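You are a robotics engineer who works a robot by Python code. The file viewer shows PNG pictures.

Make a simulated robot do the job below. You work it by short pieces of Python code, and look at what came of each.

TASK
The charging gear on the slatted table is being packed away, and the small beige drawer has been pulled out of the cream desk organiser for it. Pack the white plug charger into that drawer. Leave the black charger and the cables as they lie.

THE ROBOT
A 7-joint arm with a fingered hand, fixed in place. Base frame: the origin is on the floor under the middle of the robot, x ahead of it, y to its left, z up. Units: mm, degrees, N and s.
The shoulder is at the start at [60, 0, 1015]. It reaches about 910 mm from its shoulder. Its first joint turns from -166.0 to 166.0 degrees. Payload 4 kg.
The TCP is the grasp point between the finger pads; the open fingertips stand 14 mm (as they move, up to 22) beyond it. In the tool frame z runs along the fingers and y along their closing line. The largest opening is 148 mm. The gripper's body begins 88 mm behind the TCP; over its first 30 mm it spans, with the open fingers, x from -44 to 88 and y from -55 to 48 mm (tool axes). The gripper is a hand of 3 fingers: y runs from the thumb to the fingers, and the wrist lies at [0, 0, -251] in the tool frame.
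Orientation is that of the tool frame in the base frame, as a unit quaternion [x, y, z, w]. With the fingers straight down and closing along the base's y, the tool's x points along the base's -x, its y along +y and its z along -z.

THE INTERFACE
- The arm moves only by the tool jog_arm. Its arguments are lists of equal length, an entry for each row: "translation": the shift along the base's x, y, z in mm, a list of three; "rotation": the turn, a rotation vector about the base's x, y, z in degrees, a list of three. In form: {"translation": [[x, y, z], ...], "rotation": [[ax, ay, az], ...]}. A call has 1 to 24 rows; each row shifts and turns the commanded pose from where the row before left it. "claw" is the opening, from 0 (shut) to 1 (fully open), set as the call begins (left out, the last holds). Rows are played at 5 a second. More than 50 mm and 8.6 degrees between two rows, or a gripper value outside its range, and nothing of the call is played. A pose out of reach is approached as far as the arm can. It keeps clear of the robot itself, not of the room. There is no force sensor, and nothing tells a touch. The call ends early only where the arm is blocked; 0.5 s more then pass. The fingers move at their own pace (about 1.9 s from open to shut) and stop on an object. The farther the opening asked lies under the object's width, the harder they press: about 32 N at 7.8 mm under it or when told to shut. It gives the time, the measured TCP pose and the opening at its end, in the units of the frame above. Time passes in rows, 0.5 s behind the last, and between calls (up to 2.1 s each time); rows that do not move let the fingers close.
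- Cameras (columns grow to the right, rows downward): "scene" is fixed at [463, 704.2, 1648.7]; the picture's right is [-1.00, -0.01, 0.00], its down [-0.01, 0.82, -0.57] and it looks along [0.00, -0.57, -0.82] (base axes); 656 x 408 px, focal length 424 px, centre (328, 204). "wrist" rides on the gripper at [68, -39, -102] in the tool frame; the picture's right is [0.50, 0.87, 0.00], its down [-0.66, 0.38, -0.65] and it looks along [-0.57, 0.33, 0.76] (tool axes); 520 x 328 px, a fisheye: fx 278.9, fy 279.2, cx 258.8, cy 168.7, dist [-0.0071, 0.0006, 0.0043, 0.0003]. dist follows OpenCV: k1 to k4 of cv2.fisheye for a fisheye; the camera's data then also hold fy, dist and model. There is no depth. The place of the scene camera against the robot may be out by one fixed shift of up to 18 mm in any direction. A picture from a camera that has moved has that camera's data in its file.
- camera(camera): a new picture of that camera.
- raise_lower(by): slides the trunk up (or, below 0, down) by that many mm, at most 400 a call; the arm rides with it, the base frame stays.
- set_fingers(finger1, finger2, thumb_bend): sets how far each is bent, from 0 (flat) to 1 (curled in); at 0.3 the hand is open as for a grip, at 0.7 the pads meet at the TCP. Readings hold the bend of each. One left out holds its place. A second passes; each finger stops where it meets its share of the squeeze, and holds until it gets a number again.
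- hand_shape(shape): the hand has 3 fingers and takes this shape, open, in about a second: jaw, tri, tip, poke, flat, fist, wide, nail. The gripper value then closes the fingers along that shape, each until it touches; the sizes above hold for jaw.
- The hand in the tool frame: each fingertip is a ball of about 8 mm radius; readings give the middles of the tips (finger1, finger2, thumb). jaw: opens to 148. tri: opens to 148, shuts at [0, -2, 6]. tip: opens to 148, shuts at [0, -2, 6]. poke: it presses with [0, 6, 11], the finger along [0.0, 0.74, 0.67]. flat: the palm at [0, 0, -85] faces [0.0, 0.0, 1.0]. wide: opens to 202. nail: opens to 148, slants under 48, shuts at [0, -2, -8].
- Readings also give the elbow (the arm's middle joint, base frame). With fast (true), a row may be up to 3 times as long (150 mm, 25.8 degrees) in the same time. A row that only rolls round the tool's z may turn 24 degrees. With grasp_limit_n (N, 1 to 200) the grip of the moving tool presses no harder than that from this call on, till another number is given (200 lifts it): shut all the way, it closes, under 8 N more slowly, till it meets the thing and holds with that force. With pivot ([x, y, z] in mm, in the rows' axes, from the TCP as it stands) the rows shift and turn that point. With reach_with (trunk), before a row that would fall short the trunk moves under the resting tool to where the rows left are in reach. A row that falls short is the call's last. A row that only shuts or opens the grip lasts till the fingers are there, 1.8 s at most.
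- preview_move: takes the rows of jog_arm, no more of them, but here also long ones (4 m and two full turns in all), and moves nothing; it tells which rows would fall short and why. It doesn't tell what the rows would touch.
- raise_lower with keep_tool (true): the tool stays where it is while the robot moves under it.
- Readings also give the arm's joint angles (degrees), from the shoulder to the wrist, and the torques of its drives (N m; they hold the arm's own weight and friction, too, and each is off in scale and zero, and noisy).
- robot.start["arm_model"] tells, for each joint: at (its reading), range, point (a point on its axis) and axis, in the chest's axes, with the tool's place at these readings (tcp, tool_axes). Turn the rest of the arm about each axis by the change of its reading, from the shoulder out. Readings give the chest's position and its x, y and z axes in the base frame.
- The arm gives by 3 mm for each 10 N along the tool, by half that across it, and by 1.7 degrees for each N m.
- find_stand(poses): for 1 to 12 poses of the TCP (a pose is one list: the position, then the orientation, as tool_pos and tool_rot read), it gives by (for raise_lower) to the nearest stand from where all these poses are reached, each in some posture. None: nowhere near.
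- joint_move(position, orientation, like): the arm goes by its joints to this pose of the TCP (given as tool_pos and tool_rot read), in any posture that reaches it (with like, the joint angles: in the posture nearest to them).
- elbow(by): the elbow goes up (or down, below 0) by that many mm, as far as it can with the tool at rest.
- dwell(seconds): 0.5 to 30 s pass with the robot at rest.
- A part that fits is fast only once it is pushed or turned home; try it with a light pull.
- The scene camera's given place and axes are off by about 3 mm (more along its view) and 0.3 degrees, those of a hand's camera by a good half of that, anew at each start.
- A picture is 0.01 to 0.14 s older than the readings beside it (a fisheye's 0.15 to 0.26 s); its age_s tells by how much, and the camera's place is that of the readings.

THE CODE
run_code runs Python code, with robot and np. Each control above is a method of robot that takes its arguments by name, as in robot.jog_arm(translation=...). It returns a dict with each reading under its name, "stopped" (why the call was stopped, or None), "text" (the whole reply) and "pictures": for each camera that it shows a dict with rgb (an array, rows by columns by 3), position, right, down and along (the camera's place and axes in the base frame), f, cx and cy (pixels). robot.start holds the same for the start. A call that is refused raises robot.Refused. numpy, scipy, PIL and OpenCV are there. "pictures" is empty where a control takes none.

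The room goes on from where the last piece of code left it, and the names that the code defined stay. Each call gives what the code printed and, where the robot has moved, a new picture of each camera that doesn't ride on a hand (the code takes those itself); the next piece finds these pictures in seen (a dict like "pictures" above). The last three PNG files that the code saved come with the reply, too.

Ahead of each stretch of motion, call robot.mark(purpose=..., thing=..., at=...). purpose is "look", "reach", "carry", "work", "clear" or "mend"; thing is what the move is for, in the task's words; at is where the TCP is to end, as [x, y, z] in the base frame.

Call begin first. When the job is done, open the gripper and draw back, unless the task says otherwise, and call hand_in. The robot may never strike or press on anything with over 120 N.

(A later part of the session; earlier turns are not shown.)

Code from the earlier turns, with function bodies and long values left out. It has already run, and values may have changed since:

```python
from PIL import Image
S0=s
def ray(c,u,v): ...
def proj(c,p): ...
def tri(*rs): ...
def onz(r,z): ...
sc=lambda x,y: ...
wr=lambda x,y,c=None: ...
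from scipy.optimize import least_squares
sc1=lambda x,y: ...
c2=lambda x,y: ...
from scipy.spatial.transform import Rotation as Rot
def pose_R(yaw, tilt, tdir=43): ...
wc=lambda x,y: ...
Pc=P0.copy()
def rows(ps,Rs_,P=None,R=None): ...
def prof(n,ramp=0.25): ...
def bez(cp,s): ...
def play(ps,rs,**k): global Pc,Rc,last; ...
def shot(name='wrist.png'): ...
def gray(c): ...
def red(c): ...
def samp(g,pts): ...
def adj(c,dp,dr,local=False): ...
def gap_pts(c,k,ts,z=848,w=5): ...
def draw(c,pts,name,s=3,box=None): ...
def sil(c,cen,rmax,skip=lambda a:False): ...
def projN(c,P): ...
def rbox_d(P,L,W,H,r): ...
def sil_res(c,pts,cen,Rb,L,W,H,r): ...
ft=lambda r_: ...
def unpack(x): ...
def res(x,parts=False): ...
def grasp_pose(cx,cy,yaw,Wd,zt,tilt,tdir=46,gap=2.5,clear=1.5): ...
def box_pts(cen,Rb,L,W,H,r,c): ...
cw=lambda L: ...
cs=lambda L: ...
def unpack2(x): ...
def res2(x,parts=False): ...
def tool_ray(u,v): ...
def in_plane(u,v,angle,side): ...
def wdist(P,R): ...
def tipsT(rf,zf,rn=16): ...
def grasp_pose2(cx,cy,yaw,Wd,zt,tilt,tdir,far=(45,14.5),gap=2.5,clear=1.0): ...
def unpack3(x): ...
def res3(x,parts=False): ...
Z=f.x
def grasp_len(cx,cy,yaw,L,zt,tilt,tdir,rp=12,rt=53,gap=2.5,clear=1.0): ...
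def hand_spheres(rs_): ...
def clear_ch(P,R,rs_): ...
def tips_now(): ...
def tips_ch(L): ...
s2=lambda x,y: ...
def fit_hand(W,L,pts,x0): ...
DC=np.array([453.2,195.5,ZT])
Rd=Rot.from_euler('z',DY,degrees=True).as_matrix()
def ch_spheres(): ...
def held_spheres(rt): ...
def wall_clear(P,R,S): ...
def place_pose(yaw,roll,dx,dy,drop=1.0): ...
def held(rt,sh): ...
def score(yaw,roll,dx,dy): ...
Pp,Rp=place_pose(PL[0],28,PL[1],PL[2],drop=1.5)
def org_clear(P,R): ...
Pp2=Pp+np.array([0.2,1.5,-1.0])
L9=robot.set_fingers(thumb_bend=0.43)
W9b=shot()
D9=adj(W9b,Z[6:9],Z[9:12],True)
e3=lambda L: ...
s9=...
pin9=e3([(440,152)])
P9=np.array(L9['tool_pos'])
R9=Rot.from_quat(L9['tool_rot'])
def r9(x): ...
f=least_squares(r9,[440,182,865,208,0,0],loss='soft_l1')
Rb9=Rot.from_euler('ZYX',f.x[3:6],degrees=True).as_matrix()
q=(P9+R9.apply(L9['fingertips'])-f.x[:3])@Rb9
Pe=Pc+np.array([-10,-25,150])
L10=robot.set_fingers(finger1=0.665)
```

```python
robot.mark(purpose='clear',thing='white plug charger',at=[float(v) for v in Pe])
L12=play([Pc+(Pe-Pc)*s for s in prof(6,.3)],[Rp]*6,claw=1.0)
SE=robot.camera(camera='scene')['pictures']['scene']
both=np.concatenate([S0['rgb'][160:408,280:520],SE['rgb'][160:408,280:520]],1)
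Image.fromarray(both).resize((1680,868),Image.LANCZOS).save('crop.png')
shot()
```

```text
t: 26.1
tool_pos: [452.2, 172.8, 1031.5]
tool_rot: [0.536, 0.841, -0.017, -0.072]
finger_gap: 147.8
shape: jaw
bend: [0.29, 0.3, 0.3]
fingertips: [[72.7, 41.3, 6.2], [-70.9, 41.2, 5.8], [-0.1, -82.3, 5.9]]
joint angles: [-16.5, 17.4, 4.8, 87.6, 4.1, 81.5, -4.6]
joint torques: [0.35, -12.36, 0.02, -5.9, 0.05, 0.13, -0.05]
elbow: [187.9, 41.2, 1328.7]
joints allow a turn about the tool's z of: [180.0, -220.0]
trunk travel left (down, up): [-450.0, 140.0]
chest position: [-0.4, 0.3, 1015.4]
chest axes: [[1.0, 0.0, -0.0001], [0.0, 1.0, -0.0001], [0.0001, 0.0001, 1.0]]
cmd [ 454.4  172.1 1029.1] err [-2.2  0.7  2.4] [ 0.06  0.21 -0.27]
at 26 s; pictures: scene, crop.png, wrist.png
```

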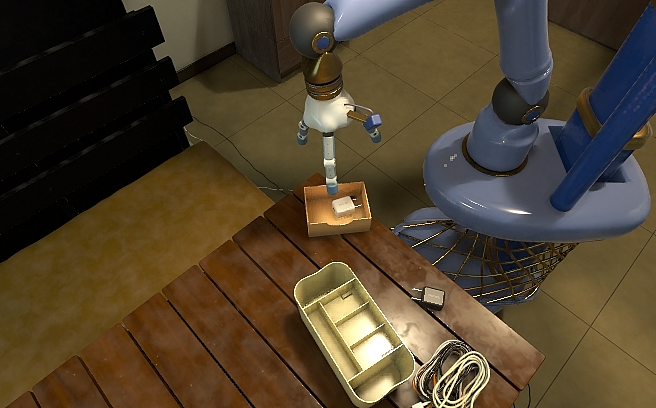

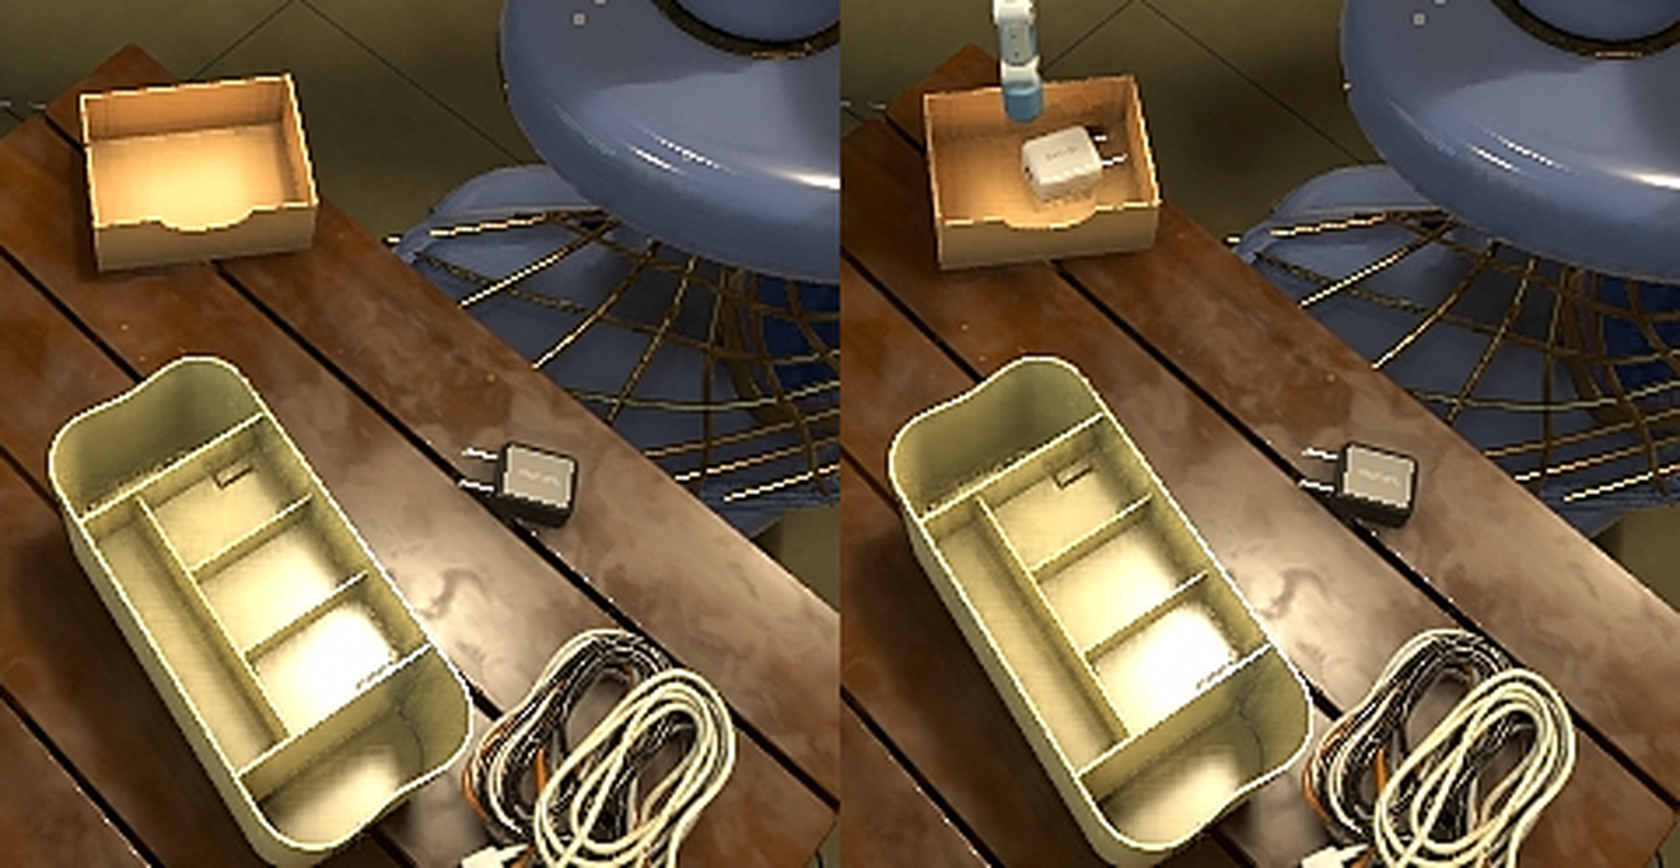

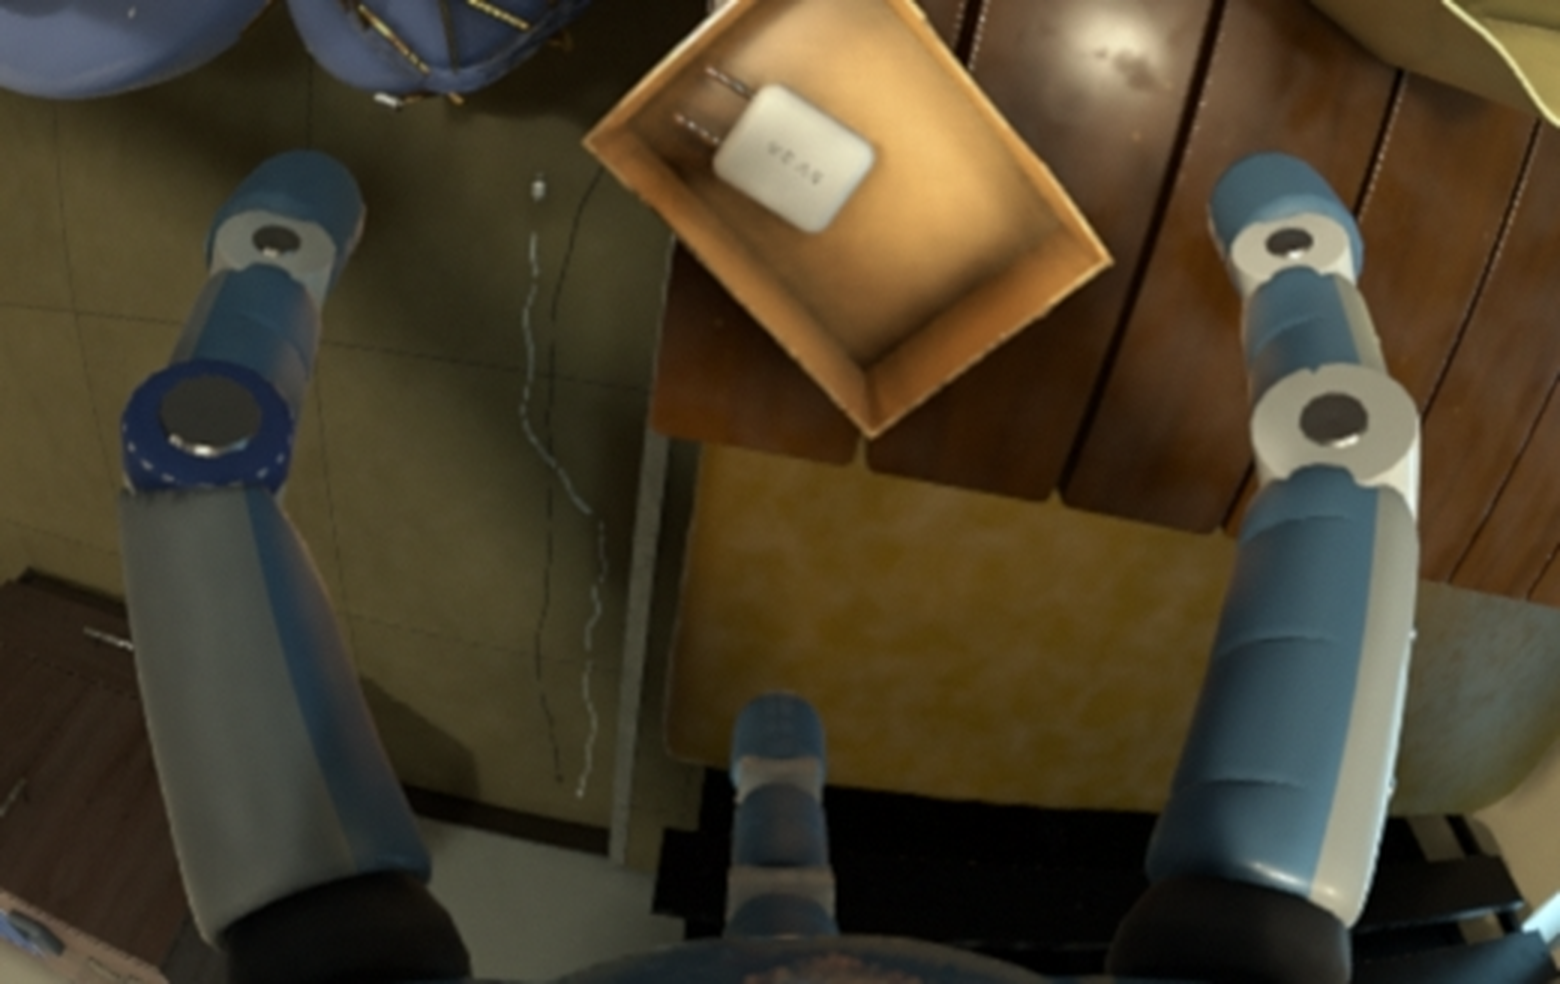

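Request:
hand_in()

```text
Handed in.
```

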